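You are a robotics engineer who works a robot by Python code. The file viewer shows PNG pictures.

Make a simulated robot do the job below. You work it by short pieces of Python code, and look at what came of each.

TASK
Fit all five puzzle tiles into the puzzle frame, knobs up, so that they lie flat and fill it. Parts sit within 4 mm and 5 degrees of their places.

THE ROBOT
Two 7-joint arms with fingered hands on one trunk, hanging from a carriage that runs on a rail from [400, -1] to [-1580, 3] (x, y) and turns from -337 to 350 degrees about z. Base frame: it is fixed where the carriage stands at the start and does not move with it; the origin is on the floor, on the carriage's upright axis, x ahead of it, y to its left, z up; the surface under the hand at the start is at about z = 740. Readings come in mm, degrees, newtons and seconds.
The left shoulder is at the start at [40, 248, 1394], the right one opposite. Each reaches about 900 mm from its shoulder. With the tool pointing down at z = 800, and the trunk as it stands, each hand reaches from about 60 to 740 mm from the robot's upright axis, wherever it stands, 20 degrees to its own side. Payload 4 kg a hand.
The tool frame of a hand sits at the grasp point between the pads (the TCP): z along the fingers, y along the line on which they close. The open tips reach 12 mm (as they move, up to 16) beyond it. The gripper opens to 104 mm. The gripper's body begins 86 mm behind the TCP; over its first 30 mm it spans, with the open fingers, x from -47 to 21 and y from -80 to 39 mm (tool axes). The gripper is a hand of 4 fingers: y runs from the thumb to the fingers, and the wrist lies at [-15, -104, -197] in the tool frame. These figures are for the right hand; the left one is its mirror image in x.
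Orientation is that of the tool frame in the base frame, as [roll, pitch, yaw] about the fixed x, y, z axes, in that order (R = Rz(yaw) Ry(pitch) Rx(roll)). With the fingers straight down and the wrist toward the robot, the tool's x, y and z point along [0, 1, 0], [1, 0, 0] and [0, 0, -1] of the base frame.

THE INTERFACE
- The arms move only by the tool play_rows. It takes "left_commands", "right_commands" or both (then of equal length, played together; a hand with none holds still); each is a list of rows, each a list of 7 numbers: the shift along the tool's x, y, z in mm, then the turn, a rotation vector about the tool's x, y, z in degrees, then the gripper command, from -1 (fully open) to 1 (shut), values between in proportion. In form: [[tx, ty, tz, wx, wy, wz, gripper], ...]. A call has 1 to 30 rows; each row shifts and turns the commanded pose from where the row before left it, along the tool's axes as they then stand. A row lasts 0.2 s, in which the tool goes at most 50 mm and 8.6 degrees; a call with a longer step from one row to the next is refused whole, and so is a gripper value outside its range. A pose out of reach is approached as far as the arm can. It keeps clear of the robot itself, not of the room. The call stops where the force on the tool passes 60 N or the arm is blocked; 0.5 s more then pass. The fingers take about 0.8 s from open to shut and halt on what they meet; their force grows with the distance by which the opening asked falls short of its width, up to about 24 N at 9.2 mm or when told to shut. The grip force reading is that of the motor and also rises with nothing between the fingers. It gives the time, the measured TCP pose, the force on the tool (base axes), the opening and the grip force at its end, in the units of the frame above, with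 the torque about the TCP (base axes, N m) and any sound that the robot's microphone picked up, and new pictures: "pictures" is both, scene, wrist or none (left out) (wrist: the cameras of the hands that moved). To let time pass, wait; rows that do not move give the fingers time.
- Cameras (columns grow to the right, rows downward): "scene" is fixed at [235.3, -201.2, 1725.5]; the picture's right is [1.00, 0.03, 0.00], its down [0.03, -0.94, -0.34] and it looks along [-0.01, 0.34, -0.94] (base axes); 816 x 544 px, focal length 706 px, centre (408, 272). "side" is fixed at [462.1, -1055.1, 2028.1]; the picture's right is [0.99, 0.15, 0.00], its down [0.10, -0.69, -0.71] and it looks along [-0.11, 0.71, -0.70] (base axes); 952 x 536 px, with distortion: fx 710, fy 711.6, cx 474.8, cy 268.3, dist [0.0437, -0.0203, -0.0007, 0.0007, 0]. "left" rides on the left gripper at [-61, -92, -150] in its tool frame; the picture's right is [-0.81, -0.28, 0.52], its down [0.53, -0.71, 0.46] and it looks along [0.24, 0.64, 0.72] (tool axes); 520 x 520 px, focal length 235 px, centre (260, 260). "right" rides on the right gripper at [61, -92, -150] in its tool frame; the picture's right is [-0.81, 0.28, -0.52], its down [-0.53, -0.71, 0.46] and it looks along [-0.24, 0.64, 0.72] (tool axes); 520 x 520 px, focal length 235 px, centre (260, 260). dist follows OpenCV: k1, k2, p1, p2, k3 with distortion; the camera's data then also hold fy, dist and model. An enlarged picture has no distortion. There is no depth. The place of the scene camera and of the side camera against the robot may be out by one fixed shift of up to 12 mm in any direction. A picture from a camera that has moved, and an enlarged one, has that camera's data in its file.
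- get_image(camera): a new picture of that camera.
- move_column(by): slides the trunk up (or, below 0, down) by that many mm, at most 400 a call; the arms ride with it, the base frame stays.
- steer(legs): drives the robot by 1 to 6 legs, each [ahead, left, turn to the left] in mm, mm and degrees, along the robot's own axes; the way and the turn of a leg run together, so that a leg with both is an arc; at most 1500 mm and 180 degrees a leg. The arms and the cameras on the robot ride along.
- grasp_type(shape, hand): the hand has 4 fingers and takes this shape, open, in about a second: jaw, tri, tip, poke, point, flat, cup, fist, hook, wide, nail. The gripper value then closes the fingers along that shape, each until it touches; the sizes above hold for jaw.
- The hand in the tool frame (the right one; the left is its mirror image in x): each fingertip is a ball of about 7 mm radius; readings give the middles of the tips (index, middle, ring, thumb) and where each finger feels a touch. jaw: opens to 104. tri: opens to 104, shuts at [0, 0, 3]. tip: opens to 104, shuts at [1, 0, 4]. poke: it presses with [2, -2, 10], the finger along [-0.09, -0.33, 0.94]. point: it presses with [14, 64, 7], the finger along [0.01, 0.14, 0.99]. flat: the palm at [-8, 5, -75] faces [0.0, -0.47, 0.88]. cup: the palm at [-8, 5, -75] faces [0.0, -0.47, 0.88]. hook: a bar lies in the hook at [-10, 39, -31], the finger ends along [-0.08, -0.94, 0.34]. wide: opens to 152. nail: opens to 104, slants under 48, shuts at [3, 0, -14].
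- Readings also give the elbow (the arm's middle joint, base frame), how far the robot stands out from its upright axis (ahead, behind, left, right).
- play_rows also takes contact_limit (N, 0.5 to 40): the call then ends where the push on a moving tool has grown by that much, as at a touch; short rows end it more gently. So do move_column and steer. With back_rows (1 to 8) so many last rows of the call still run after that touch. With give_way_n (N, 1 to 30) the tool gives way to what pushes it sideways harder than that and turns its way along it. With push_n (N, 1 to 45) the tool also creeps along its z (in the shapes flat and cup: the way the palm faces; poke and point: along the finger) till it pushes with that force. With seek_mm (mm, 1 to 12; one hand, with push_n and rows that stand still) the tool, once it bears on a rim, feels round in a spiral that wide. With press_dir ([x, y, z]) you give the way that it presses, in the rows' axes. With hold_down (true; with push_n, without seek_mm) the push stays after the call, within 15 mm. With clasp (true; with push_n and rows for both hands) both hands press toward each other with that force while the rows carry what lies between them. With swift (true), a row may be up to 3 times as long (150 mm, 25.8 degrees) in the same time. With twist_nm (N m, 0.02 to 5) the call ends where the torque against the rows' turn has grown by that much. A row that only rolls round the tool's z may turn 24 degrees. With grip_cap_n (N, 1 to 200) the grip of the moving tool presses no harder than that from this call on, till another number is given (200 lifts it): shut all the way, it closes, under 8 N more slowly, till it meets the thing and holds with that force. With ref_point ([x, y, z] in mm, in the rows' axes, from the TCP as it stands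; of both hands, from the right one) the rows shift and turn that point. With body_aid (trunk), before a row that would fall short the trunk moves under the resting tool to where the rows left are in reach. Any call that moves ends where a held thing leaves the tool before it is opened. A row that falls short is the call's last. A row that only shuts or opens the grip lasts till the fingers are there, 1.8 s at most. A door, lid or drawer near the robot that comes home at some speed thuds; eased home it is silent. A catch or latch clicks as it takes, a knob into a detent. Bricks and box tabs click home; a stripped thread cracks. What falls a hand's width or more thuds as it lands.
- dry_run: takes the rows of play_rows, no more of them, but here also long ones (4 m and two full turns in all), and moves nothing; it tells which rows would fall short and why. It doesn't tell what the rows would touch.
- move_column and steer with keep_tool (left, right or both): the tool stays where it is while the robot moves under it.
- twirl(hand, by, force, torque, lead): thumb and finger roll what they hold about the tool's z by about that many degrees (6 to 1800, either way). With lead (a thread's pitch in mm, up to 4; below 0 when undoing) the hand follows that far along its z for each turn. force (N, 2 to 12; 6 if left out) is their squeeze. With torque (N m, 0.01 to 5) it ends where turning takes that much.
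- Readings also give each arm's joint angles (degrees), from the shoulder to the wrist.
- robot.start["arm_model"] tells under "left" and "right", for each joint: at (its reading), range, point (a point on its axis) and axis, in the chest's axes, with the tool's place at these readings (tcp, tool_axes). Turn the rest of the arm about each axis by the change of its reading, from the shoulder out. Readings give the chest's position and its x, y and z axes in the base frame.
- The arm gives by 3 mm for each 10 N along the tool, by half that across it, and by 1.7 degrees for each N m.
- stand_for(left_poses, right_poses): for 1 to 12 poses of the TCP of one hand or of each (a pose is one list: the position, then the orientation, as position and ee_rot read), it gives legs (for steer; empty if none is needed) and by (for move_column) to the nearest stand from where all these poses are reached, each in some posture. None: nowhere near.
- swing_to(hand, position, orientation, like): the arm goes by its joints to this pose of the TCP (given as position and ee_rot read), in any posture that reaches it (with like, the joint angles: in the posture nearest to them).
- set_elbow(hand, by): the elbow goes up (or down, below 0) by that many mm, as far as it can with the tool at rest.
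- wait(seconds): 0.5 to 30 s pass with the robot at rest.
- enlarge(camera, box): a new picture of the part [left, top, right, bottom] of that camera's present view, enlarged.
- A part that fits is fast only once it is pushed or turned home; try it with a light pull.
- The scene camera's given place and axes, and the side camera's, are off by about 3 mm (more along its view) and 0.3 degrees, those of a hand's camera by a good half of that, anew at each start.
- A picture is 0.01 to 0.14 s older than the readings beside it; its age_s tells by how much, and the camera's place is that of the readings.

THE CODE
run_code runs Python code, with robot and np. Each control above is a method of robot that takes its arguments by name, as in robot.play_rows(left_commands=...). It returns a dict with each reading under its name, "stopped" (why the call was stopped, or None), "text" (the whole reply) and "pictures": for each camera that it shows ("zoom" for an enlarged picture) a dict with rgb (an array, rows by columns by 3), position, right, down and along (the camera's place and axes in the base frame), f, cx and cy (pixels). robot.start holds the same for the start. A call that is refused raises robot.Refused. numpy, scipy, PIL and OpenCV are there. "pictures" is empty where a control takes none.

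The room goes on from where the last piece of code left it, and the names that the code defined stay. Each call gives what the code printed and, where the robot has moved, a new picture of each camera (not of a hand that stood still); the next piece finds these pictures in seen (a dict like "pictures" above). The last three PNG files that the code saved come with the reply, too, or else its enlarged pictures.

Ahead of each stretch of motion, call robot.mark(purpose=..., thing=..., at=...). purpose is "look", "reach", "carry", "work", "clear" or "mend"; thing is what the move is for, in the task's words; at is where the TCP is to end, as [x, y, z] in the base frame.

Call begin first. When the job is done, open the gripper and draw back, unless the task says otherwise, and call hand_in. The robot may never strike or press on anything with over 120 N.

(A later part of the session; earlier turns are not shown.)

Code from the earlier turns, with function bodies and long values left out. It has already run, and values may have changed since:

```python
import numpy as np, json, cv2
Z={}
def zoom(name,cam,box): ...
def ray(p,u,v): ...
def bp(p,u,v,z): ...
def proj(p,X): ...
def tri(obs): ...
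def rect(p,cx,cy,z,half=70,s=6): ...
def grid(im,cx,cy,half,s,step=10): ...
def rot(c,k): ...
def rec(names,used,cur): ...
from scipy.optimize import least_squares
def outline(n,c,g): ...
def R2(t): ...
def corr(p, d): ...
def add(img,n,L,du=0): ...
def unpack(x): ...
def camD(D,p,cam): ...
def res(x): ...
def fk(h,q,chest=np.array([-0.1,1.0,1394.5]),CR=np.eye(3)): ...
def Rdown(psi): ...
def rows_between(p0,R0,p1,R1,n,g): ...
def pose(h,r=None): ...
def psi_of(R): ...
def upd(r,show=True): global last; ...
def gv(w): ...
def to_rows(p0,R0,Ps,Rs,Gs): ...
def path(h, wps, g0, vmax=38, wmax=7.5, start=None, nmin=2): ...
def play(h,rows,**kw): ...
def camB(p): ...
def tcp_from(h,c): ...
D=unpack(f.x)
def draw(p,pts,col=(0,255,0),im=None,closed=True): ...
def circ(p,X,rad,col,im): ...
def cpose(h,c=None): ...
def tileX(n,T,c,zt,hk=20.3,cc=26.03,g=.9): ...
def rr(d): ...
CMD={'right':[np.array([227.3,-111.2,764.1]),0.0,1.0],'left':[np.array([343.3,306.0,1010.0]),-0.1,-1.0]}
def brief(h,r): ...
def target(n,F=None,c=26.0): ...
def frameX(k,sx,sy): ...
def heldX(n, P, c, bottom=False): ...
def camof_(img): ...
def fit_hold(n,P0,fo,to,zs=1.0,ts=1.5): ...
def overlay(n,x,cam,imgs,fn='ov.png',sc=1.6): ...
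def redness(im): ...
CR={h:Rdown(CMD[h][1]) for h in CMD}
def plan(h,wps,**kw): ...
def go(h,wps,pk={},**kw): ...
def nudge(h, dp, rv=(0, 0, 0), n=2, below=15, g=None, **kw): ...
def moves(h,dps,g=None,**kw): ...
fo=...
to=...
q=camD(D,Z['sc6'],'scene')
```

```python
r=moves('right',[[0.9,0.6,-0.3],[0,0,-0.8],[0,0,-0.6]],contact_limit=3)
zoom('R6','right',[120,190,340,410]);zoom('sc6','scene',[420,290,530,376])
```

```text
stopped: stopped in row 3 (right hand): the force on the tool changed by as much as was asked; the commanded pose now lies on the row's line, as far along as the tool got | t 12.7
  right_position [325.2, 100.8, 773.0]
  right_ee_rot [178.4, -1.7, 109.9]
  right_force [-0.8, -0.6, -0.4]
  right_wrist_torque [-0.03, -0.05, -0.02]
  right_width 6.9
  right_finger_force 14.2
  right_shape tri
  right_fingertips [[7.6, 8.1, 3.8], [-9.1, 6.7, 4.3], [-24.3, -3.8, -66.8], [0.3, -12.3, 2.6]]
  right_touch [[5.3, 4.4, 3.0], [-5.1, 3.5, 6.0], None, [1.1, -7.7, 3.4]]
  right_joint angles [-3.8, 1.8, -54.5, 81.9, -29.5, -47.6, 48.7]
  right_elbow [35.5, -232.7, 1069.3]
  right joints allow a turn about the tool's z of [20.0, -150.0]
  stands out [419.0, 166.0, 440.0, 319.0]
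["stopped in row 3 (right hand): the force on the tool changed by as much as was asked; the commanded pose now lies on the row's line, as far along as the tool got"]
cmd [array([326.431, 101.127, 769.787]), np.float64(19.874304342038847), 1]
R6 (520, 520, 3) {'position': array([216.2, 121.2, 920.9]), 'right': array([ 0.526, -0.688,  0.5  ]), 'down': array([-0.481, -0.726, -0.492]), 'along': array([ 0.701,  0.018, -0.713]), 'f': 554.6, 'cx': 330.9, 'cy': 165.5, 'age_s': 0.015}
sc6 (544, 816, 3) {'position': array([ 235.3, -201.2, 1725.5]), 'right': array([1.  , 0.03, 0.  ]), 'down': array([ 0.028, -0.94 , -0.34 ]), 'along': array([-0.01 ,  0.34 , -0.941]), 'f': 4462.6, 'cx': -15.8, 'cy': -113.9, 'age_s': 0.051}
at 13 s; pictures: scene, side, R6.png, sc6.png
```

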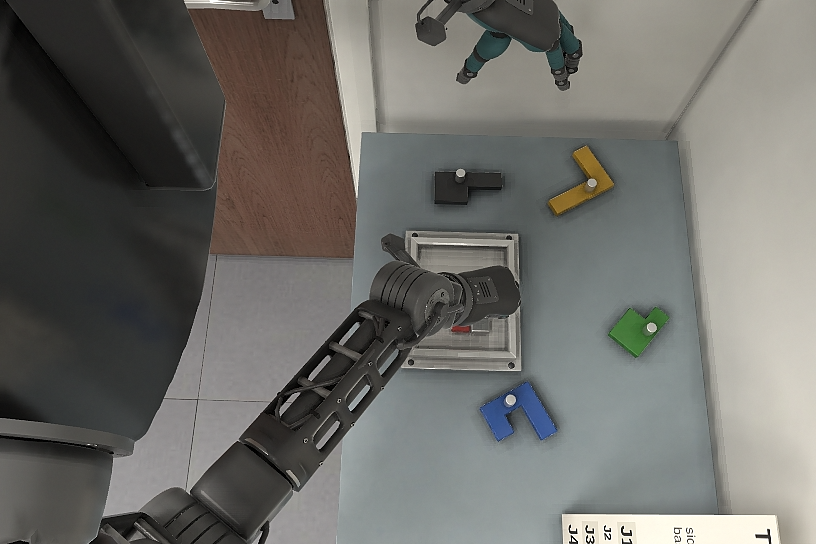

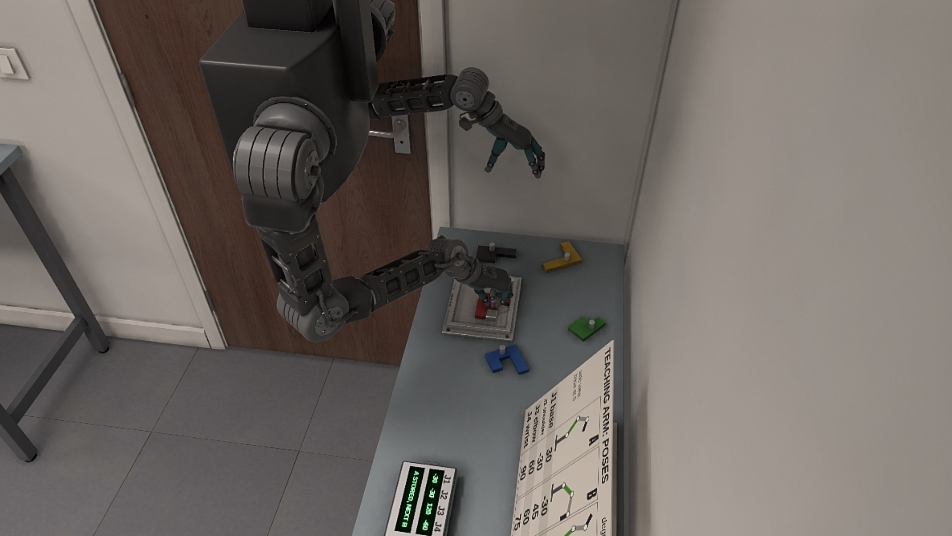

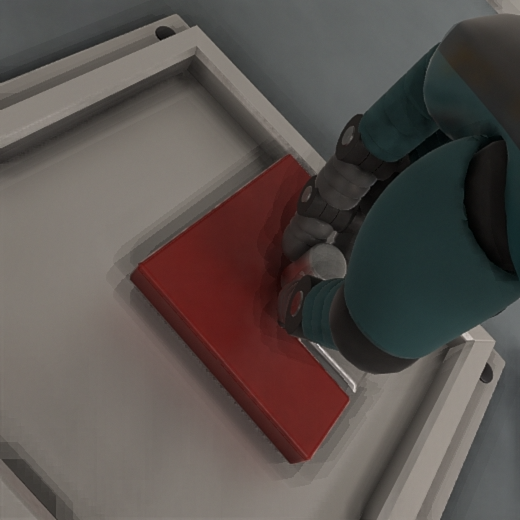

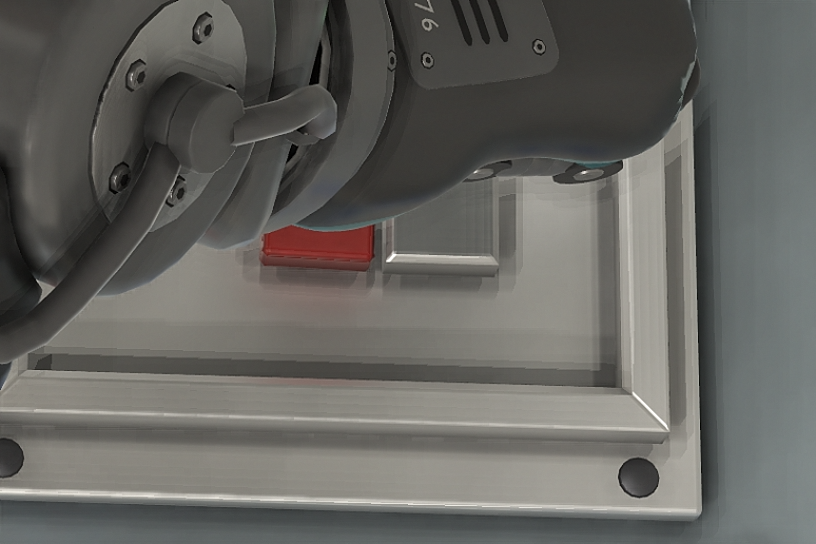

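```python
zoom('R6b','right',[160,240,290,395])
fo=[('R6',frameX('o',1,1),(197,26)),('R6',frameX('s',1,1),(165,34)),('R6',frameX('o',1,-1),(494,341)),('R6',frameX('s',1,-1),(486,373)),
('sc6',frameX('o',1,-1),(668,430)),('sc6',frameX('s',1,-1),(639,477))]
to=[('R6',(0,3),0,(138,263)),('R6',(3,3),0,(291,154)),('R6',(1,0),0,(349,399)),('R6',(0,0),0,(307,460)),('R6',(0,3),1,(130,274)),('R6',(0,0),1,(291,463)),('sc6',(0,0),0,(262,252)),('sc6',(1,0),0,(375,258)),('sc6',(0,0),1,(261,266)),('sc6',(1,0),1,(372,272))]
x,cam=fit_hold('red',[327,103,757.3,0,0,0],fo,to,zs=2)
overlay('red',x,cam,['R6b','sc6'])
```

```text
R6b (520, 520, 3) {'position': array([216.2, 121.2, 920.9]), 'right': array([ 0.526, -0.688,  0.5  ]), 'down': array([-0.481, -0.726, -0.492]), 'along': array([ 0.701,  0.018, -0.713]), 'f': 787.2, 'cx': 377.4, 'cy': 67.1, 'age_s': 0.015}
tile [327.308 102.256 757.454  -2.425   0.201   0.146] +- [0.298 0.239 0.682 0.359 0.817 0.749]
cam [ 0.173 -0.486  0.036  0.078  0.004 -0.005]
res [-0.6 -0.7  0.8  0.3  1.3  0.5 -1.8 -1.   0.6  0.5 -0.2  0.4  0.5  0.3  0.6 -0.5  0.9 -0.6 -0.1 -0.4 -0.5  1.9 -1.3  0.4  2.1 -0.4 -0.7  0.6  0.8 -0.8 -1.5
  0.1]
to go: dx,dy,dth -0.2304333976420594 0.8517168560545088 2.262667238132053
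at 13 s; pictures: R6b.png
```

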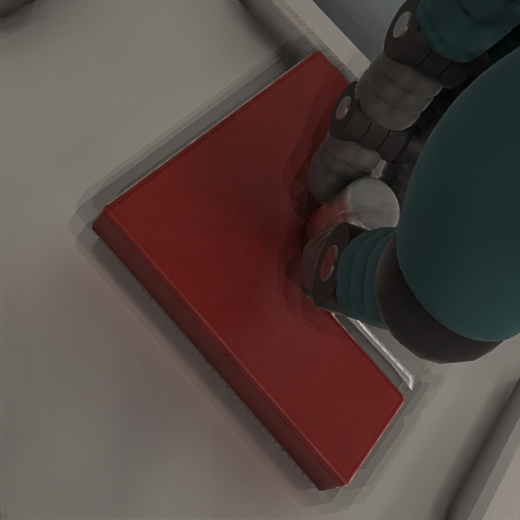

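```python
CMD['right'][0][2]=771.3
r=nudge('right',[0.0,0.5,0.4],[0,0,2.2],n=2)
zoom('R6','right',[120,190,340,410]);zoom('sc6','scene',[420,290,530,376])
```

```text
stopped: None | t 13.6
  right_position [325.9, 100.7, 772.3]
  right_ee_rot [178.2, -1.5, 112.4]
  right_force [-0.4, 0.1, -1.3]
  right_wrist_torque [-0.03, -0.03, -0.02]
  right_width 6.0
  right_finger_force 14.0
  right_shape tri
  right_fingertips [[8.4, 7.6, 3.3], [-10.9, 6.8, 3.6], [-24.3, -3.8, -66.8], [0.5, -11.7, 3.1]]
  right_touch [[5.3, 4.3, 2.9], [-5.2, 4.3, 5.1], None, [0.2, -7.0, 3.4]]
  right_joint angles [-3.0, 2.6, -55.1, 82.1, -27.2, -46.7, 46.3]
  right_elbow [40.6, -237.5, 1068.2]
  right joints allow a turn about the tool's z of [20.0, -150.0]
  stands out [419.0, 166.0, 440.0, 320.0]
cmd [array([326.431, 101.627, 771.7  ]), np.float64(22.074304342038843), 1]
R6 (520, 520, 3) {'position': array([215.1, 116.9, 921.9]), 'right': array([ 0.554, -0.663,  0.503]), 'down': array([-0.448, -0.747, -0.492]), 'along': array([ 0.702,  0.047, -0.711]), 'f': 554.6, 'cx': 330.9, 'cy': 165.5, 'age_s': 0.046}
sc6 (544, 816, 3) {'position': array([ 235.3, -201.2, 1725.5]), 'right': array([1.  , 0.03, 0.  ]), 'down': array([ 0.028, -0.94 , -0.34 ]), 'along': array([-0.01 ,  0.34 , -0.941]), 'f': 4462.6, 'cx': -15.8, 'cy': -113.9, 'age_s': 0.082}
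at 14 s; pictures: scene, side, R6.png, sc6.png
```

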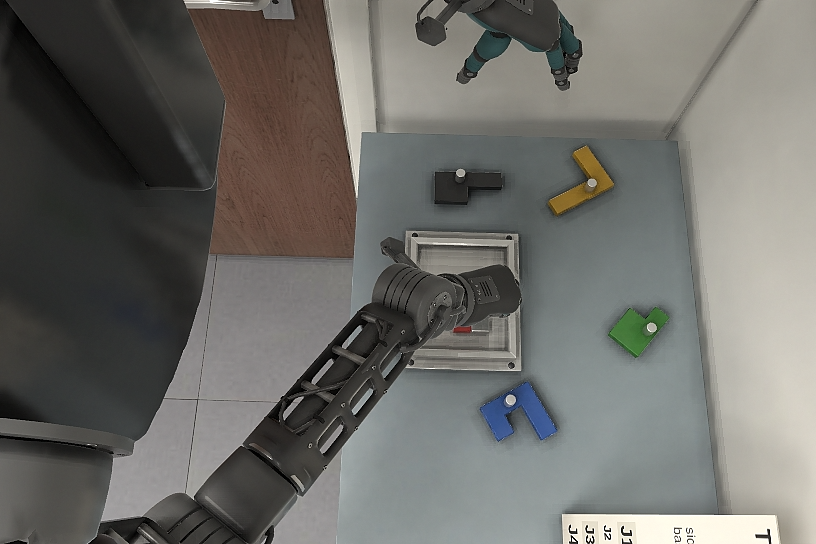

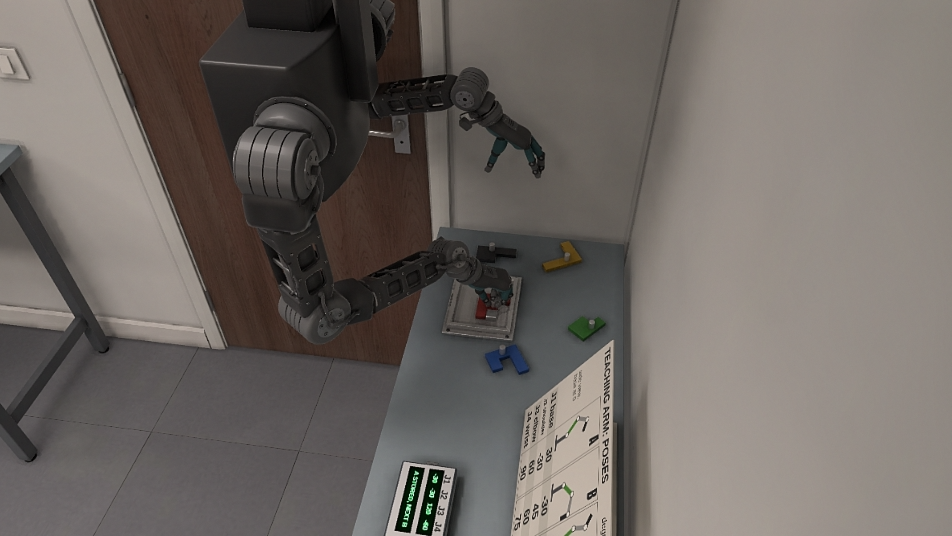

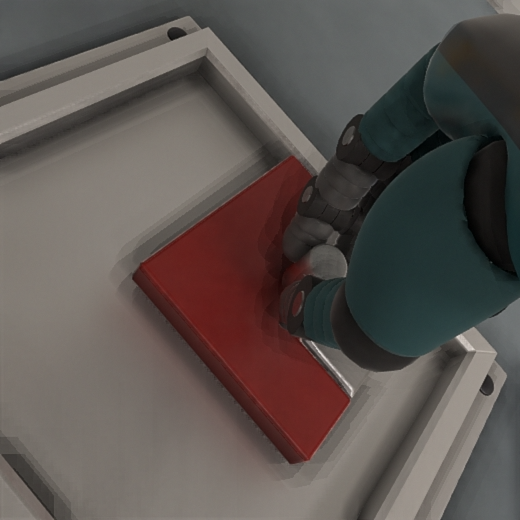

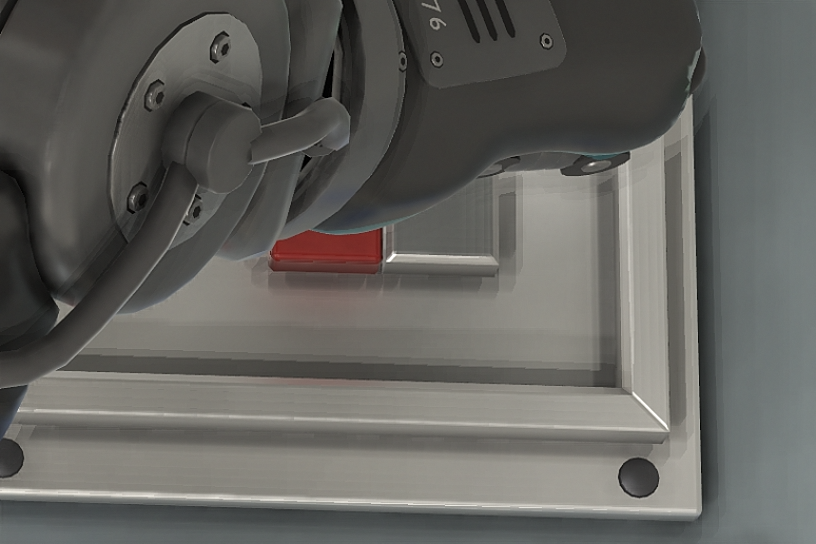

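```python
robot.mark(purpose='clear',thing='red puzzle tile',at=[326.4,101.6,800])
r=moves('right',[[0,0,0]],g=[gv(30)])
B=D['T']['blue']
wps=[([327,101,797],21,gv(32)),([345,40,812],15,gv(36)),([365.8,-30,796],10,gv(36)),([366.4,-32.7,764.3],10,gv(34))]
rows=plan('right',wps,vmax=26); print(len(rows),robot.dry_run(right_commands=rows)['text'])
robot.mark(purpose='reach',thing='blue puzzle tile',at=[366.4,-32.7,764.3])
r=go('right',wps,dict(vmax=26))
zoom('R7','right',[150,200,350,400]);zoom('sc7','scene',[394,255,530,345])
```

```text
stopped: None | t 14.8
  right_position [325.6, 100.8, 772.3]
  right_ee_rot [178.3, -1.7, 112.4]
  right_force [-0.8, -0.3, -0.3]
  right_mean force [0.13, 0.19, 0.19]
  right_wrist_torque [-0.03, -0.02, 0.0]
  right_width 31.9
  right_finger_force 0.0
  right_shape tri
  right_fingertips [[8.4, 21.8, 3.7], [-9.0, 22.8, 4.1], [-24.8, -7.6, -55.9], [-0.3, -23.2, 3.2]]
  right_joint angles [-3.0, 2.6, -55.1, 82.1, -27.2, -46.8, 46.3]
  right_elbow [40.6, -237.5, 1068.2]
  right joints allow a turn about the tool's z of [20.0, -150.0]
  stands out [419.0, 166.0, 440.0, 320.0]
cmd [array([326.431, 101.627, 771.7  ]), np.float64(22.074304342038843), 0.42307692307692313]
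10 every row is in reach
right fingertips at the last pose, as now bent (base frame): [[387.0, -21.0, 761.0], [390.0, -38.0, 761.0], [364.0, -59.0, 821.0], [343.0, -37.0, 762.0]]
stopped: None | t 17.3
  right_position [365.3, -33.1, 763.7]
  right_ee_rot [179.5, 0.1, 100.2]
  right_force [0.7, 0.7, -0.1]
  right_wrist_torque [0.03, 0.01, -0.01]
  right_width 33.9
  right_finger_force 0.1
  right_shape tri
  right_fingertips [[8.6, 23.6, 4.1], [-9.4, 24.1, 3.4], [-25.8, -6.5, -54.7], [-0.3, -23.2, 3.2]]
  right_joint angles [-6.4, 13.1, -44.7, 90.2, -23.0, -47.9, 48.4]
  right_elbow [25.0, -302.5, 1073.1]
  right joints allow a turn about the tool's z of [50.0, -230.0]
  stands out [429.0, 166.0, 440.0, 377.0]
R7 (520, 520, 3) {'position': array([263.6,  10.8, 911.7]), 'right': array([ 0.409, -0.75 ,  0.519]), 'down': array([-0.606, -0.649, -0.46 ]), 'along': array([ 0.682, -0.126, -0.72 ]), 'f': 610.1, 'cx': 286.0, 'cy': 156.0, 'age_s': 0.025}
sc7 (544, 816, 3) {'position': array([ 235.3, -201.2, 1725.5]), 'right': array([1.  , 0.03, 0.  ]), 'down': array([ 0.028, -0.94 , -0.34 ]), 'along': array([-0.01 ,  0.34 , -0.941]), 'f': 4232.9, 'cx': 84.0, 'cy': 104.0, 'age_s': 0.094}
at 17 s; pictures: scene, right, side, R7.png, sc7.png
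```

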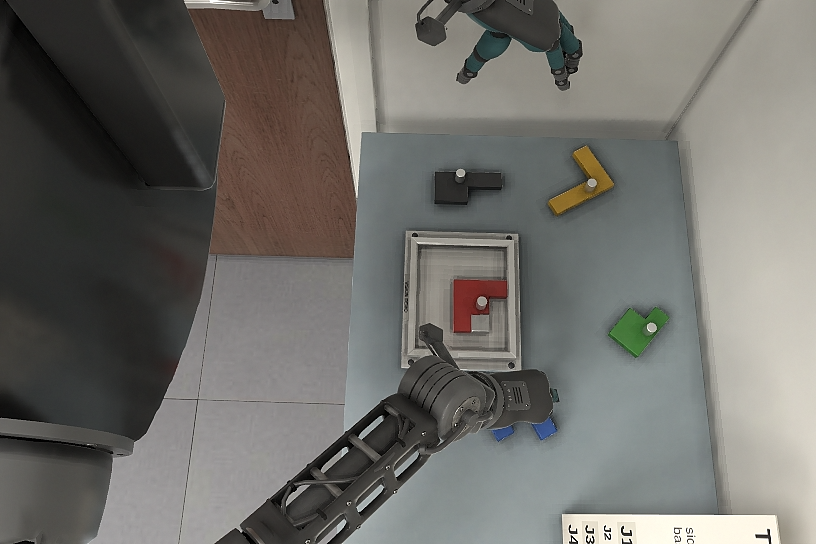

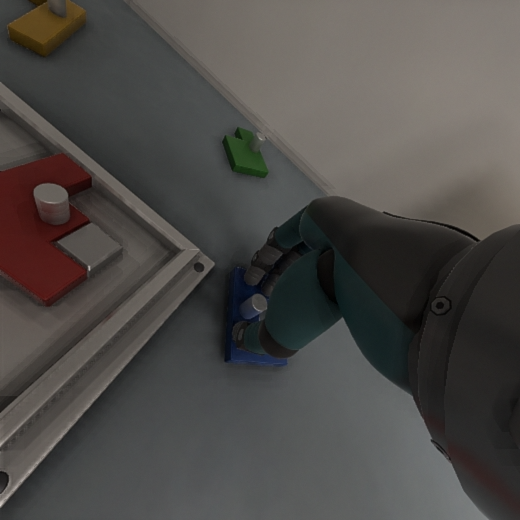

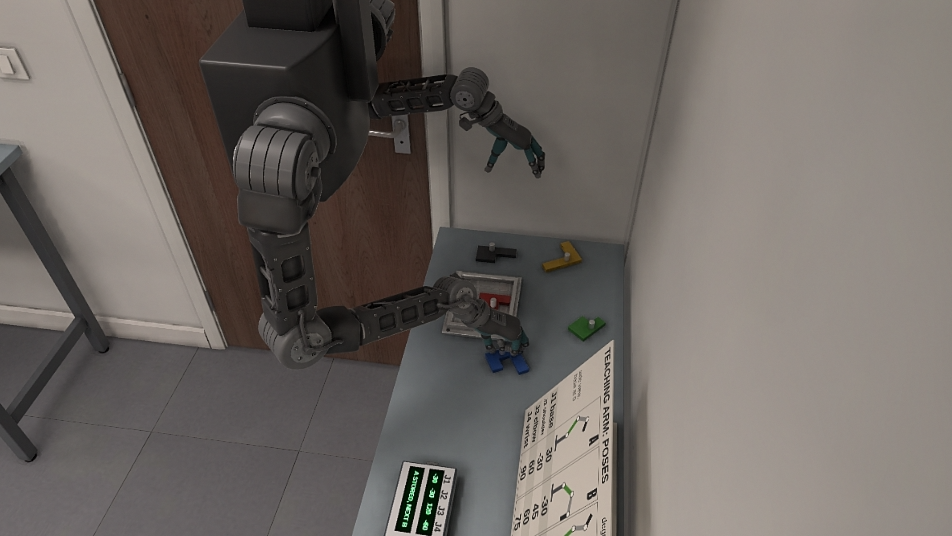

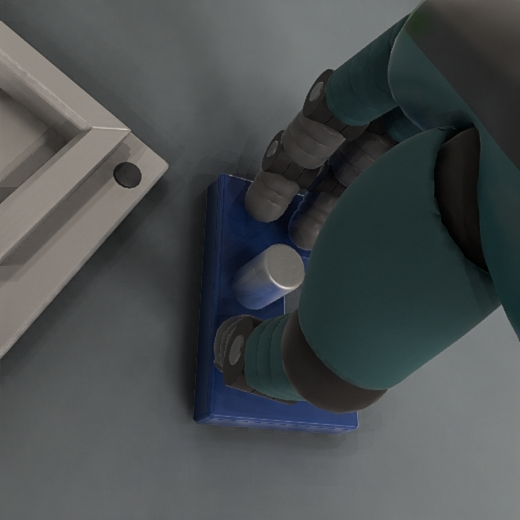

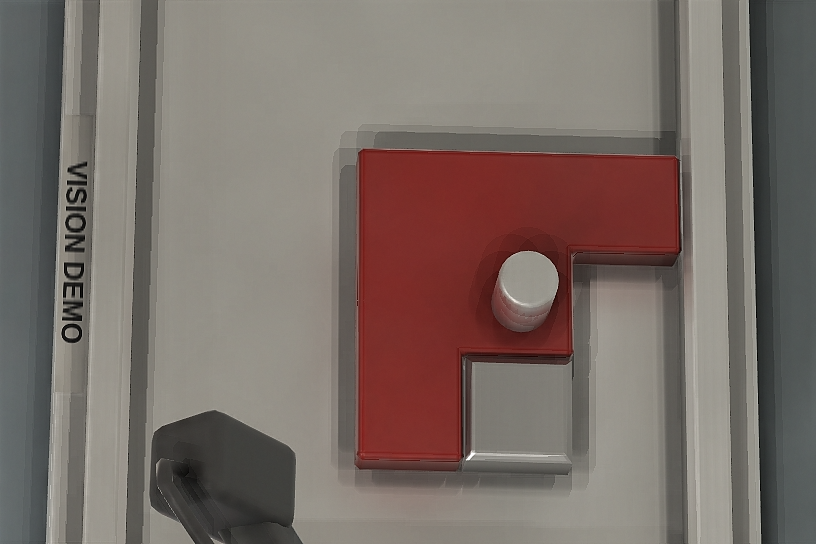

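```python
to=[('sc7',c,0,uv) for c,uv in {(0,3):(359,149),(3,3):(680,157),(3,2):(682,251),(2,2):(571,249),(2,1):(573,355),(1,1):(461,352),(1,0):(461,461),(0,0):(355,458),'k':(530,278)}.items()]
x,cam=fit_hold('red',[327,103,757.5,0,0,0],[],to,zs=.3,ts=.1)
PL={'red':x[:6]}
def resync(h):
    R=pose(h)[1]; CR[h]=R; CMD[h][1]=psi_of(R)
resync('right')
r=moves('right',[[0,0,0]],g=[1],grip_cap_n=14)
zoom('R8','right',[150,200,350,400])
```

```text
tile [327.578 102.593 757.569   0.09    0.01   -0.013] +- [0.151 0.171 0.304 0.231 0.099 0.1  ]
cam [0. 0. 0. 0. 0. 0.]
res [ 1.  -0.1 -1.2 -0.1 -1.1  1.2 -0.1  0.7 -0.6  0.   0.5  0.1  0.7 -1.4  2.5 -1.2 -0.8  0.6]
to go: dx,dy,dth -0.5003086840204674 0.5147768838703399 -0.25257515271306374
stopped: None | t 19.2
  right_position [365.2, -33.0, 763.7]
  right_ee_rot [179.5, 0.1, 100.2]
  right_force [-0.2, -0.4, 0.4]
  right_mean force [0.11, 0.13, 0.06]
  right_wrist_torque [0.03, -0.03, 0.02]
  right_width 7.7
  right_finger_force 12.3
  right_shape tri
  right_fingertips [[8.8, 6.2, 2.6], [-10.5, 7.4, 3.3], [-23.9, -7.8, -59.8], [-0.4, -12.2, 1.5]]
  right_touch [[3.6, 4.0, 2.4], [-6.1, 4.8, 3.8], None, [-0.7, -6.6, 2.3]]
  right_joint angles [-6.4, 13.1, -44.8, 90.2, -23.1, -47.8, 48.4]
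  right_elbow [25.0, -302.5, 1073.1]
  right joints allow a turn about the tool's z of [50.0, -230.0]
  stands out [419.0, 166.0, 440.0, 377.0]
cmd [array([366.4, -32.7, 764.3]), np.float64(10.200872686335945), 1]
R8 (520, 520, 3) {'position': array([263.4,  10.9, 911.6]), 'right': array([ 0.409, -0.75 ,  0.519]), 'down': array([-0.606, -0.649, -0.461]), 'along': array([ 0.683, -0.126, -0.72 ]), 'f': 610.1, 'cx': 286.0, 'cy': 156.0, 'age_s': 0.02}
at 19 s; pictures: scene, right, side, R8.png
```

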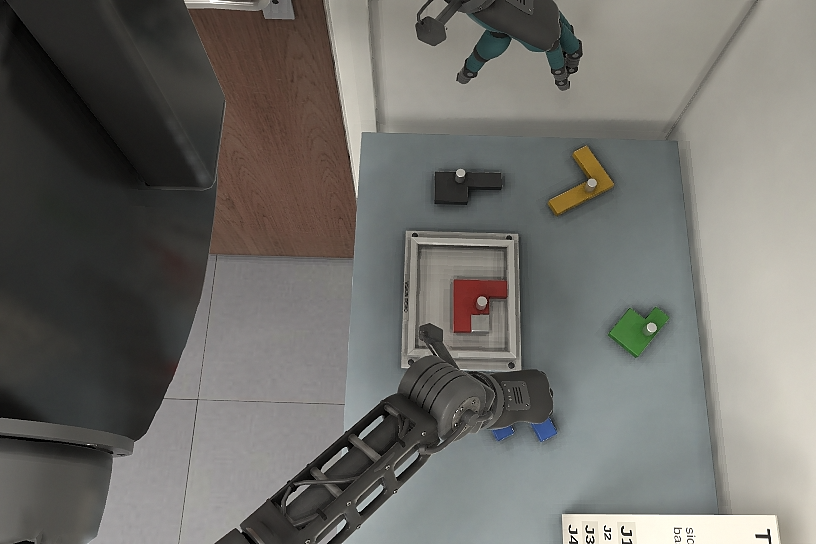

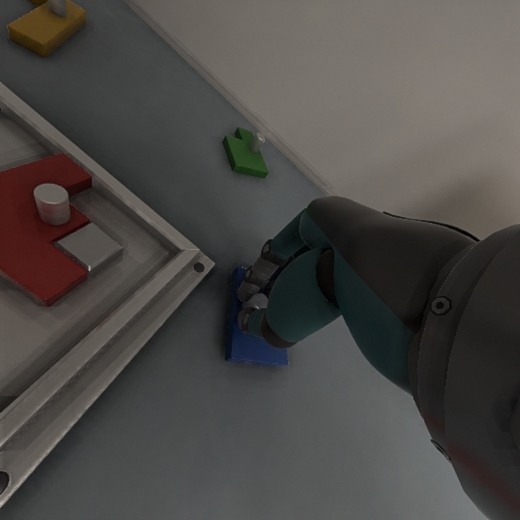

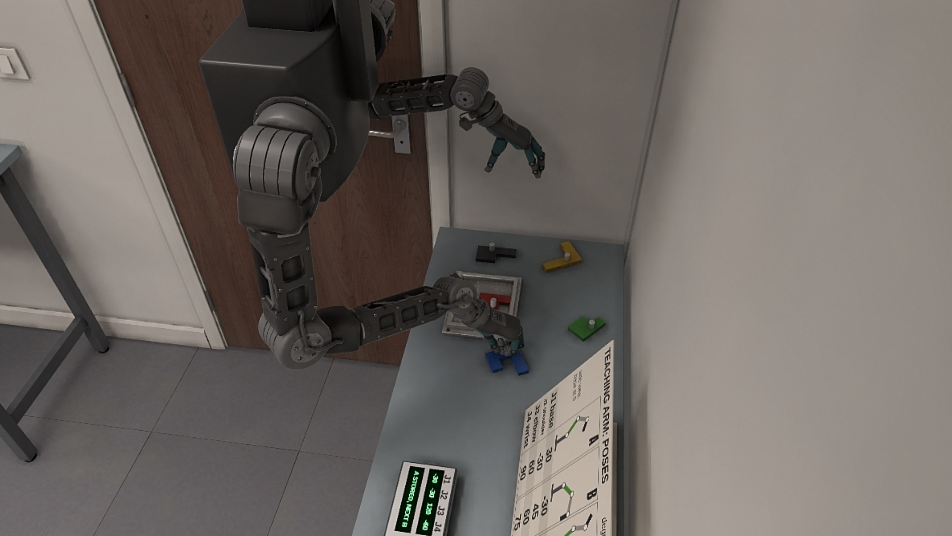

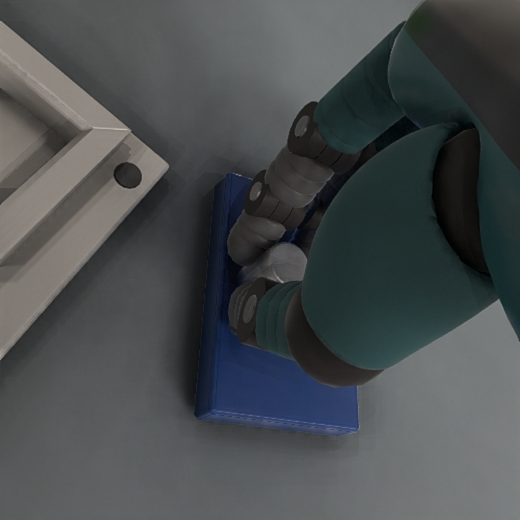

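```python
fo=[('R7',frameX('o',1,-1),(130,129)),('R7',frameX('s',1,-1),(127,175))]
to=[('R7',(3,3),0,(222,174)),('R7',(0,3),0,(211,419)),('R7',(0,1),0,(358,428)),('R7','k',0,(285,266))]
xa,_=fit_hold('blue',[366,-32,749.4,29.5,0,0],fo,to,zs=.2,ts=.1)
fo=[('R8',frameX('o',1,-1),(130,129)),('R8',frameX('s',1,-1),(127,175))]
to=[('R8',(3,3),0,(231,173)),('R8',(0,3),0,(213,414)),('R8',(0,1),0,(359,431)),('R8','k',0,(289,264))]
xb,_=fit_hold('blue',[366,-32,749.4,29.5,0,0],fo,to,zs=.2,ts=.5)
print(xb[:6]-xa[:6])
def dry(h,poses,start=None):
    p,R=start or (CMD[h][0],CR[h]); rows=[]
    for P,ps in poses:
        n=max(1,int(np.ceil(abs(((ps-psi_of(R))+180)%360-180)/30)))
        rows+=rows_between(p,R,P,Rdown(ps),n,0); p=np.array(P,float);R=Rdown(ps)
    t=robot.dry_run(**{h+'_commands':rows})['text']; return len(rows),t
print(dry('right',[([366,-33,820],10),([250,155,820],71),([250,155,772],71)]))
for pk in (70,80,90):
    print(pk,dry('right',[([366,-33,820],10),([563,74,810],pk),([563,74,764],pk),([563,74,820],pk),([400,75,820],pk-70),([249,77,820],pk-139.5),([249,77,772],pk-139.5)]))
```

```text
tile [365.767 -32.475 749.375  29.876   0.006   0.001] +- [0.436 0.431 0.199 0.464 0.1   0.1  ]
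cam [-0.105 -0.886 -0.389  0.04   0.    -0.004]
res [-0.5  0.3  0.3 -0.5 -0.7 -0.5 -0.4 -0.8  1.2  0.5  0.2  0.7]
to go: dx,dy,dth -116.54062113633472 187.8040460310369 59.96132533318871
tile [367.305 -33.572 749.38   27.661   0.035   0.03 ] +- [0.455 0.459 0.199 0.509 0.446 0.467]
cam [ 0.006 -0.919 -0.28   0.045  0.005  0.001]
res [-0.4  0.3  0.4 -0.5 -1.  -0.4 -0.9 -0.8  1.   0.2  1.   1. ]
to go: dx,dy,dth -118.07886602456682 188.90053959151254 62.17646208836089
[ 1.538 -1.096  0.004 -2.215  0.029  0.029]
(5, 'every row is in reach\nright fingertips at the last pose, as now bent (base frame): [[244.0, 164.0, 771.0], [263.0, 159.0, 771.0], [272.0, 140.0, 834.0], [247.0, 144.0, 772.0]]')
70 (12, 'right hand would fall short: row 4, 5, 11 (row 4: the arm is stretched; short by 33.0 mm and 0.0 degrees; the last pose is in reach with the trunk moved by -50.0 mm; with body_aid the robot looks for a place from which the rows are in reach)\nright fingertips at the last pose, as now bent (base frame): [[260.0, 74.0, 771.0], [243.0, 66.0, 771.0], [224.0, 75.0, 834.0], [245.0, 88.0, 772.0]]')
80 (13, 'right hand would fall short: row 4, 5, 6, 13 (row 4: the arm is stretched; short by 7.0 mm and 2.0 degrees; the last pose is in reach with the trunk moved by -50.0 mm; with body_aid the robot looks for a place from which the rows are in reach)\nright fingertips at the last pose, as now bent (base frame): [[260.0, 76.0, 771.0], [245.0, 65.0, 771.0], [225.0, 70.0, 834.0], [243.0, 87.0, 772.0]]')
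90 (13, 'right hand would fall short: row 4, 5, 6 (row 4: the arm is stretched; short by 15.0 mm and 5.0 degrees; another posture of the arm reaches the last pose; with body_aid the robot looks for a place from which the rows are in reach)\nright fingertips at the last pose, as now bent (base frame): [[260.0, 78.0, 771.0], [247.0, 64.0, 771.0], [226.0, 66.0, 834.0], [242.0, 86.0, 772.0]]')
at 19 s; pictures: scene, side
```

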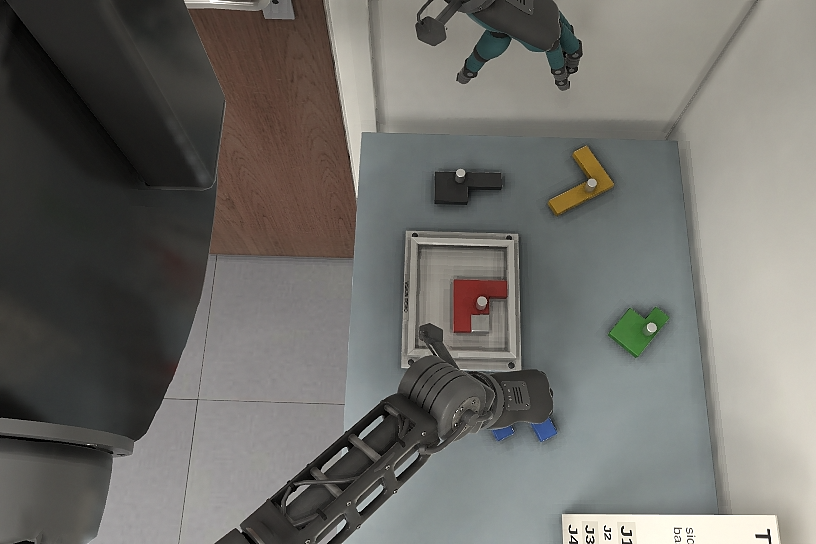

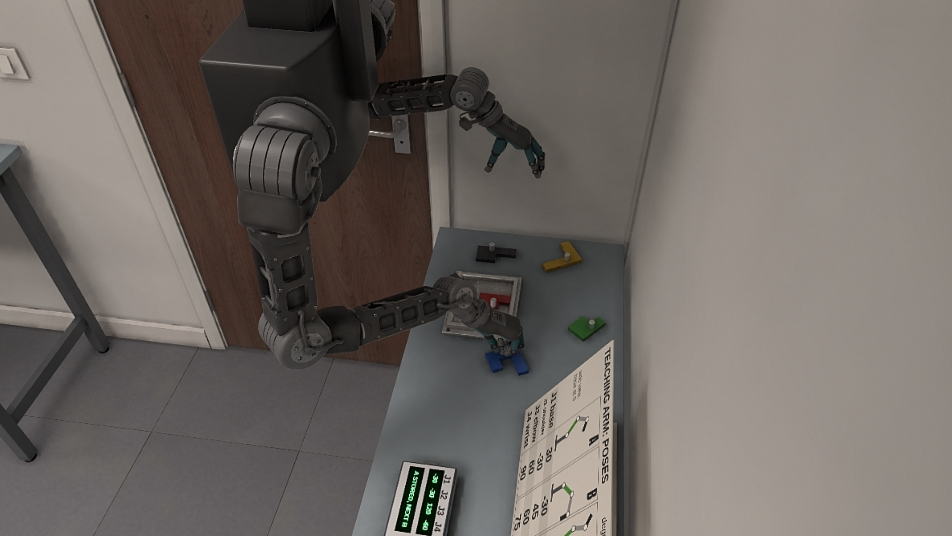

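```python
wps=[([366.4,-32.7,795],11,1),([335,18,824],28,1),([268,125,820],64,1),([249,153.5,800],72,1),([248.0,154.9,789],72.6,1)]
rows=plan('right',wps,vmax=26); print(len(rows),robot.dry_run(right_commands=rows)['text'])
robot.mark(purpose='carry',thing='blue puzzle tile',at=[248,155,772])
r=go('right',wps,dict(vmax=26))
zoom('R9','right',[130,170,400,440]);zoom('S9','side',[430,255,560,345]);zoom('sc9','scene',[394,222,530,312])
```

```text
12 every row is in reach
right fingertips at the last pose, as now bent (base frame): [[242.0, 163.0, 788.0], [261.0, 159.0, 787.0], [271.0, 141.0, 850.0], [245.0, 143.0, 789.0]]
stopped: None | t 22.0
  right_position [249.0, 156.2, 790.8]
  right_ee_rot [-179.9, -0.6, 162.6]
  right_force [-1.1, -0.1, -1.6]
  right_wrist_torque [-0.01, 0.0, 0.03]
  right_width 5.4
  right_finger_force 13.8
  right_shape tri
  right_fingertips [[8.8, 5.9, 4.0], [-8.8, 7.8, 3.8], [-24.9, -4.9, -65.1], [1.2, -11.7, 2.4]]
  right_touch [[5.2, 4.2, 3.8], [-6.8, 5.5, 3.7], None, [0.3, -6.8, 2.7]]
  right_joint angles [13.3, 9.3, -75.4, 85.1, 16.3, -42.9, -0.6]
  right_elbow [122.5, -269.4, 1078.7]
  right joints allow a turn about the tool's z of [60.0, -100.0]
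  stands out [419.0, 166.0, 440.0, 341.0]
R9 (520, 520, 3) {'position': array([164.5,  85.2, 940.3]), 'right': array([0.861, 0.02 , 0.509]), 'down': array([ 0.292, -0.838, -0.461]), 'along': array([ 0.417,  0.545, -0.727]), 'f': 451.9, 'cx': 250.4, 'cy': 173.3, 'age_s': 0.028}
S9 (537, 952, 3) {'position': array([  462.1, -1055.1,  2028.1]), 'right': array([0.989, 0.148, 0.   ]), 'down': array([ 0.104, -0.692, -0.714]), 'along': array([-0.106,  0.707, -0.7  ]), 'f': 4246.0, 'cx': 355.4, 'cy': 79.3, 'age_s': 0.091}
sc9 (544, 816, 3) {'position': array([ 235.3, -201.2, 1725.5]), 'right': array([1.  , 0.03, 0.  ]), 'down': array([ 0.028, -0.94 , -0.34 ]), 'along': array([-0.01 ,  0.34 , -0.941]), 'f': 4232.9, 'cx': 84.0, 'cy': 302.0, 'age_s': 0.097}
at 22 s; pictures: scene, right, side, R9.png, S9.png, sc9.png
```

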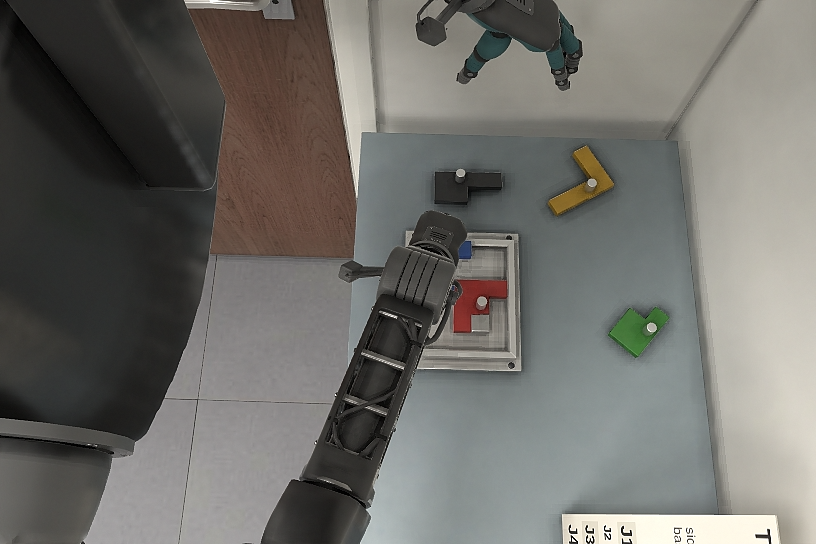

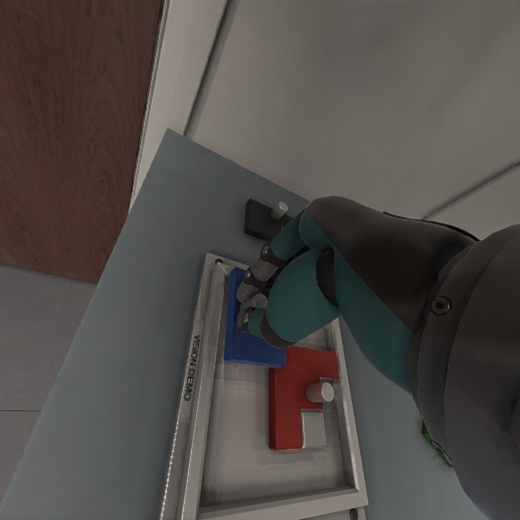

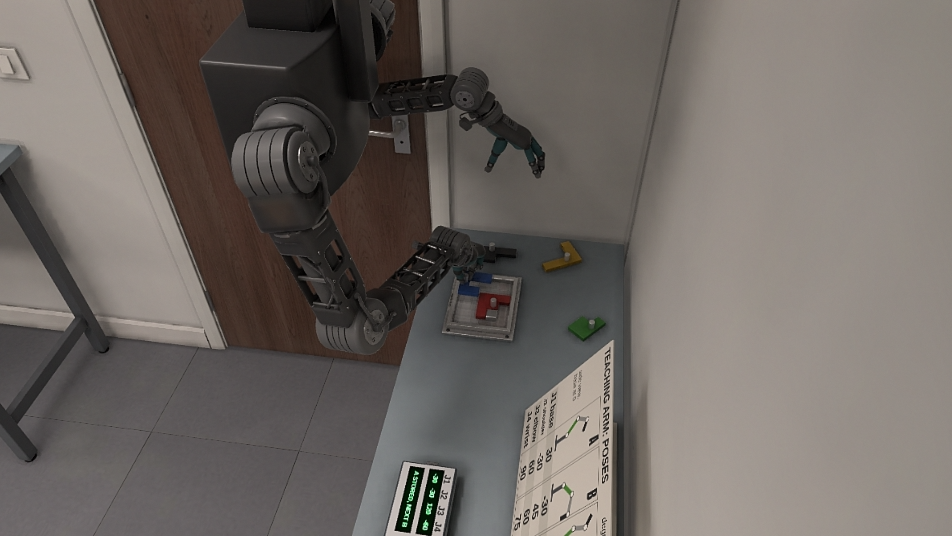

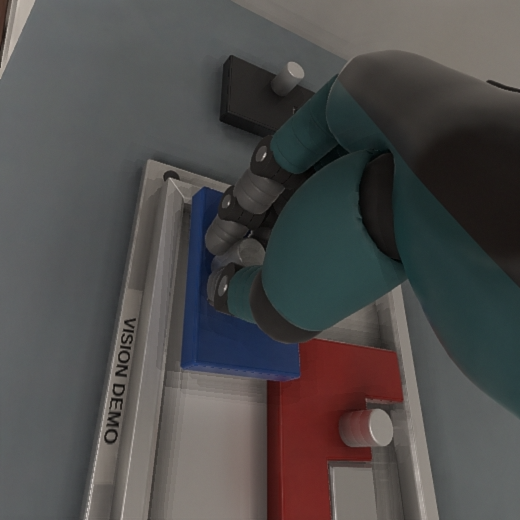

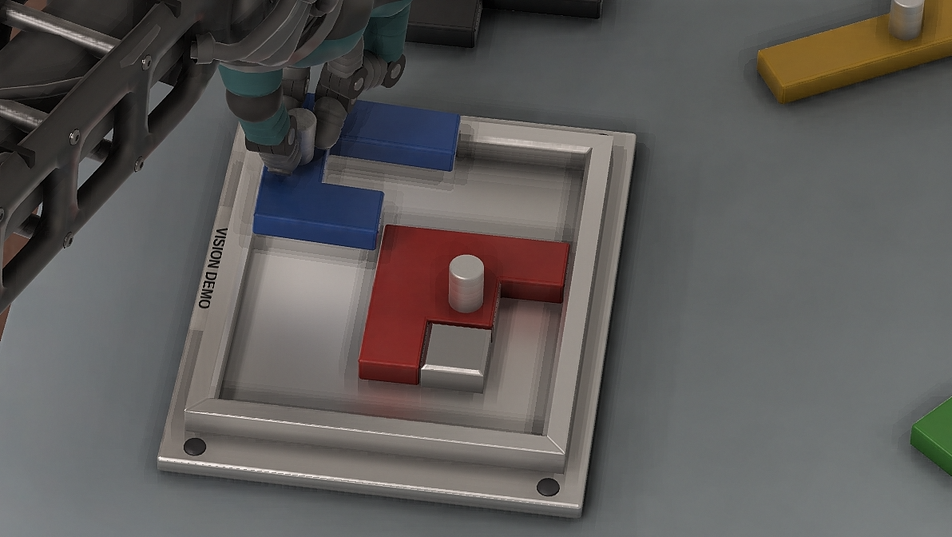

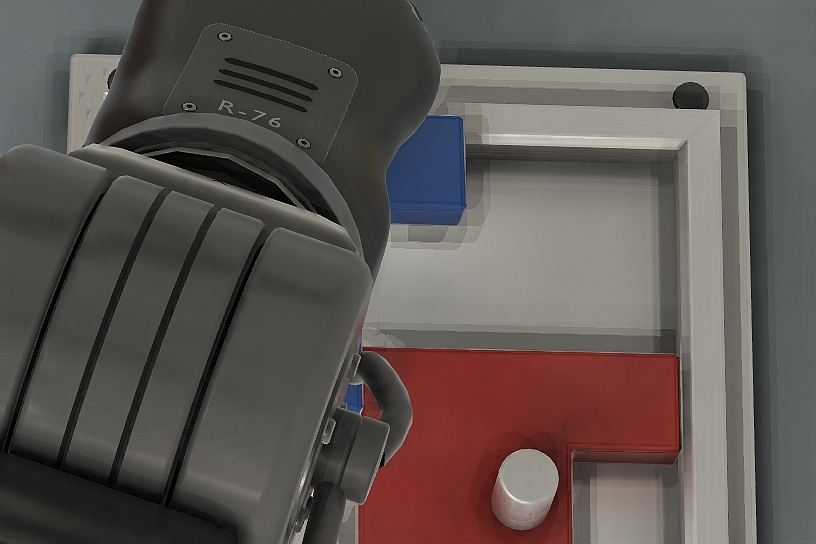

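```python
def fit_hold(n,P0,fo,to,zs=1.0,ts=2.0):
    def cam(img,d):
        c=camof_(img); q=camD(D,Z[img],c)
        if c in('left','right'): return corr(q,d[:6])
        return corr(q,np.r_[d[6:8] if c=='scene' else d[8:10],0,0,0,0])
    def rr(x):
        r=[]
        for img,X,uv in fo: r+=list((proj(cam(img,x[6:]),X)-uv)/1.0)
        for img,c,b,uv in to: r+=list((proj(cam(img,x[6:]),heldX(n,x[:6],c,b))-uv)/1.5)
        r+=list(x[6:]/[.9,.9,.9,.12,.12,.12,.3,.3,.5,.5]); r+=[(x[2]-P0[2])/zs,x[4]/ts,x[5]/ts]
        return np.array(r)
    ff=least_squares(rr,np.r_[P0,np.zeros(10)],loss='soft_l1',f_scale=1.5)
    s=np.sqrt(np.diag(np.linalg.inv(ff.jac.T@ff.jac)))
    print('tile',ff.x[:6],'+-',s[:6]); print('cam',ff.x[6:]); print('res',ff.fun[:-13].round(1))
    t=target(n); print('to go: dx,dy,dth',np.array([t[0]-ff.x[0],t[1]-ff.x[1],(t[2]-ff.x[3]+180)%360-180]))
    return ff.x,cam
def PX(n,c): return heldX(n,PL[n],c)
def TX(n,c): return tileX(n,D['T'][n],c,D['zt'])
S9fo=lambda im:[(im,PX('red','k'),(467,266)),(im,PX('red',(0,3)),(384,225)),(im,PX('red',(3,3)),(570,243)),(im,PX('red',(0,0)),(359,360)),(im,frameX('s',-1,-1),(194,446)),(im,frameX('s',1,-1),(548,487)),(im,frameX('o',1,1),(613,136)),(im,frameX('o',1,-1),(564,453)),(im,frameX('o',-1,-1),(184,410))]
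fo=[('R9',frameX('s',-1,1),(171,177)),('R9',PX('red','k'),(381,428)),('R9',PX('red',(3,3)),(397,351)),('R9',PX('red',(3,2)),(403,402)),('R9',TX('black','k'),(295,70)),('R9',TX('black',(0,2)),(231,55)),
('sc9',frameX('o',1,1),(720,110)),('sc9',frameX('s',1,1),(691,98)),('sc9',PX('red','k'),(530,476))]+S9fo('S9')
to=[('S9',(0,3),0,(254,215)),('S9',(0,1),0,(378,230)),('S9',(1,1),0,(383,192)),('S9',(1,2),0,(322,183)),('S9',(2,0),0,(455,152)),('S9',(3,0),0,(460,115)),
('sc9',(3,0),0,(464,116)),('sc9',(2,0),0,(466,206)),('R9',(3,3),0,(206,187)),('R9',(0,3),0,(193,363)),('R9',(0,1),0,(300,378)),('R9',(0,3),1,(181,367))]
x,cam=fit_hold('blue',[249,155,774.5,90,0,0],fo,to)
```

```text
tile [249.874 157.029 775.172  91.076  -2.168   3.271] +- [0.214 0.399 0.65  0.294 0.721 0.759]
cam [ 1.081 -1.085  0.075  0.064  0.078 -0.045 -0.116  0.07   0.099 -0.247]
res [ 0.7  0.9  0.3 -1.1 -0.6  1.1  0.9 -0.1  0.7  0.1 -0.1 -0.7 -0.7 -0.3  0.8 -0.3 -0.8  0.6 -0.6  0.5  1.7 -1.6 -0.   0.  -0.6  0.4  0.2  0.  -0.5  0.2  0.4
 -0.4 -0.4  0.4  0.4 -0.5  0.2  0.2 -0.9  1.3  0.8 -0.7 -0.5 -0.4 -0.1  0.7  1.  -0.9  0.1 -0.4  0.4  0.8 -2.2 -0.2  0.4 -0.2  0.4 -1.7 -1.1  1. ]
to go: dx,dy,dth [-0.648 -1.701 -1.239]
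at 22 s; pictures: none, as the robot has not moved
```

```python
r=nudge('right',[-0.5,-0.5,-3.0],[2.2,-3.2,-1.2],n=4)
zoom('R10','right',[130,170,400,440]);zoom('S10','side',[430,255,560,345]);zoom('sc10','scene',[394,222,530,312])
```

```text
stopped: None | t 23.3
  right_position [247.8, 154.3, 787.9]
  right_ee_rot [176.9, 2.0, 161.1]
  right_force [-1.2, 0.2, -1.2]
  right_wrist_torque [0.0, -0.01, 0.0]
  right_width 5.6
  right_finger_force 14.2
  right_shape tri
  right_fingertips [[8.8, 5.9, 4.0], [-9.5, 7.5, 3.5], [-24.9, -4.9, -65.1], [1.2, -11.7, 2.4]]
  right_touch [[5.4, 3.5, 3.7], [-6.5, 4.0, 3.4], None, [0.4, -7.1, 2.9]]
  right_joint angles [10.3, 10.4, -74.5, 86.1, 9.8, -39.0, 1.8]
  right_elbow [107.0, -277.6, 1075.0]
  right joints allow a turn about the tool's z of [50.0, -110.0]
  stands out [419.0, 166.0, 440.0, 348.0]
cmd [array([246.657, 153.833, 785.966]), np.float64(71.46315737656397), 1]
R10 (520, 520, 3) {'position': array([152.9,  81.3, 931.1]), 'right': array([ 0.829, -0.022,  0.559]), 'down': array([ 0.299, -0.828, -0.475]), 'along': array([ 0.473,  0.56 , -0.679]), 'f': 451.9, 'cx': 250.4, 'cy': 173.3, 'age_s': 0.041}
S10 (537, 952, 3) {'position': array([  462.1, -1055.1,  2028.1]), 'right': array([0.989, 0.148, 0.   ]), 'down': array([ 0.104, -0.692, -0.714]), 'along': array([-0.106,  0.707, -0.7  ]), 'f': 4246.0, 'cx': 355.4, 'cy': 79.3, 'age_s': 0.07}
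sc10 (544, 816, 3) {'position': array([ 235.3, -201.2, 1725.5]), 'right': array([1.  , 0.03, 0.  ]), 'down': array([ 0.028, -0.94 , -0.34 ]), 'along': array([-0.01 ,  0.34 , -0.941]), 'f': 4232.9, 'cx': 84.0, 'cy': 302.0, 'age_s': 0.076}
at 23 s; pictures: scene, right, side, R10.png, S10.png, sc10.png
```

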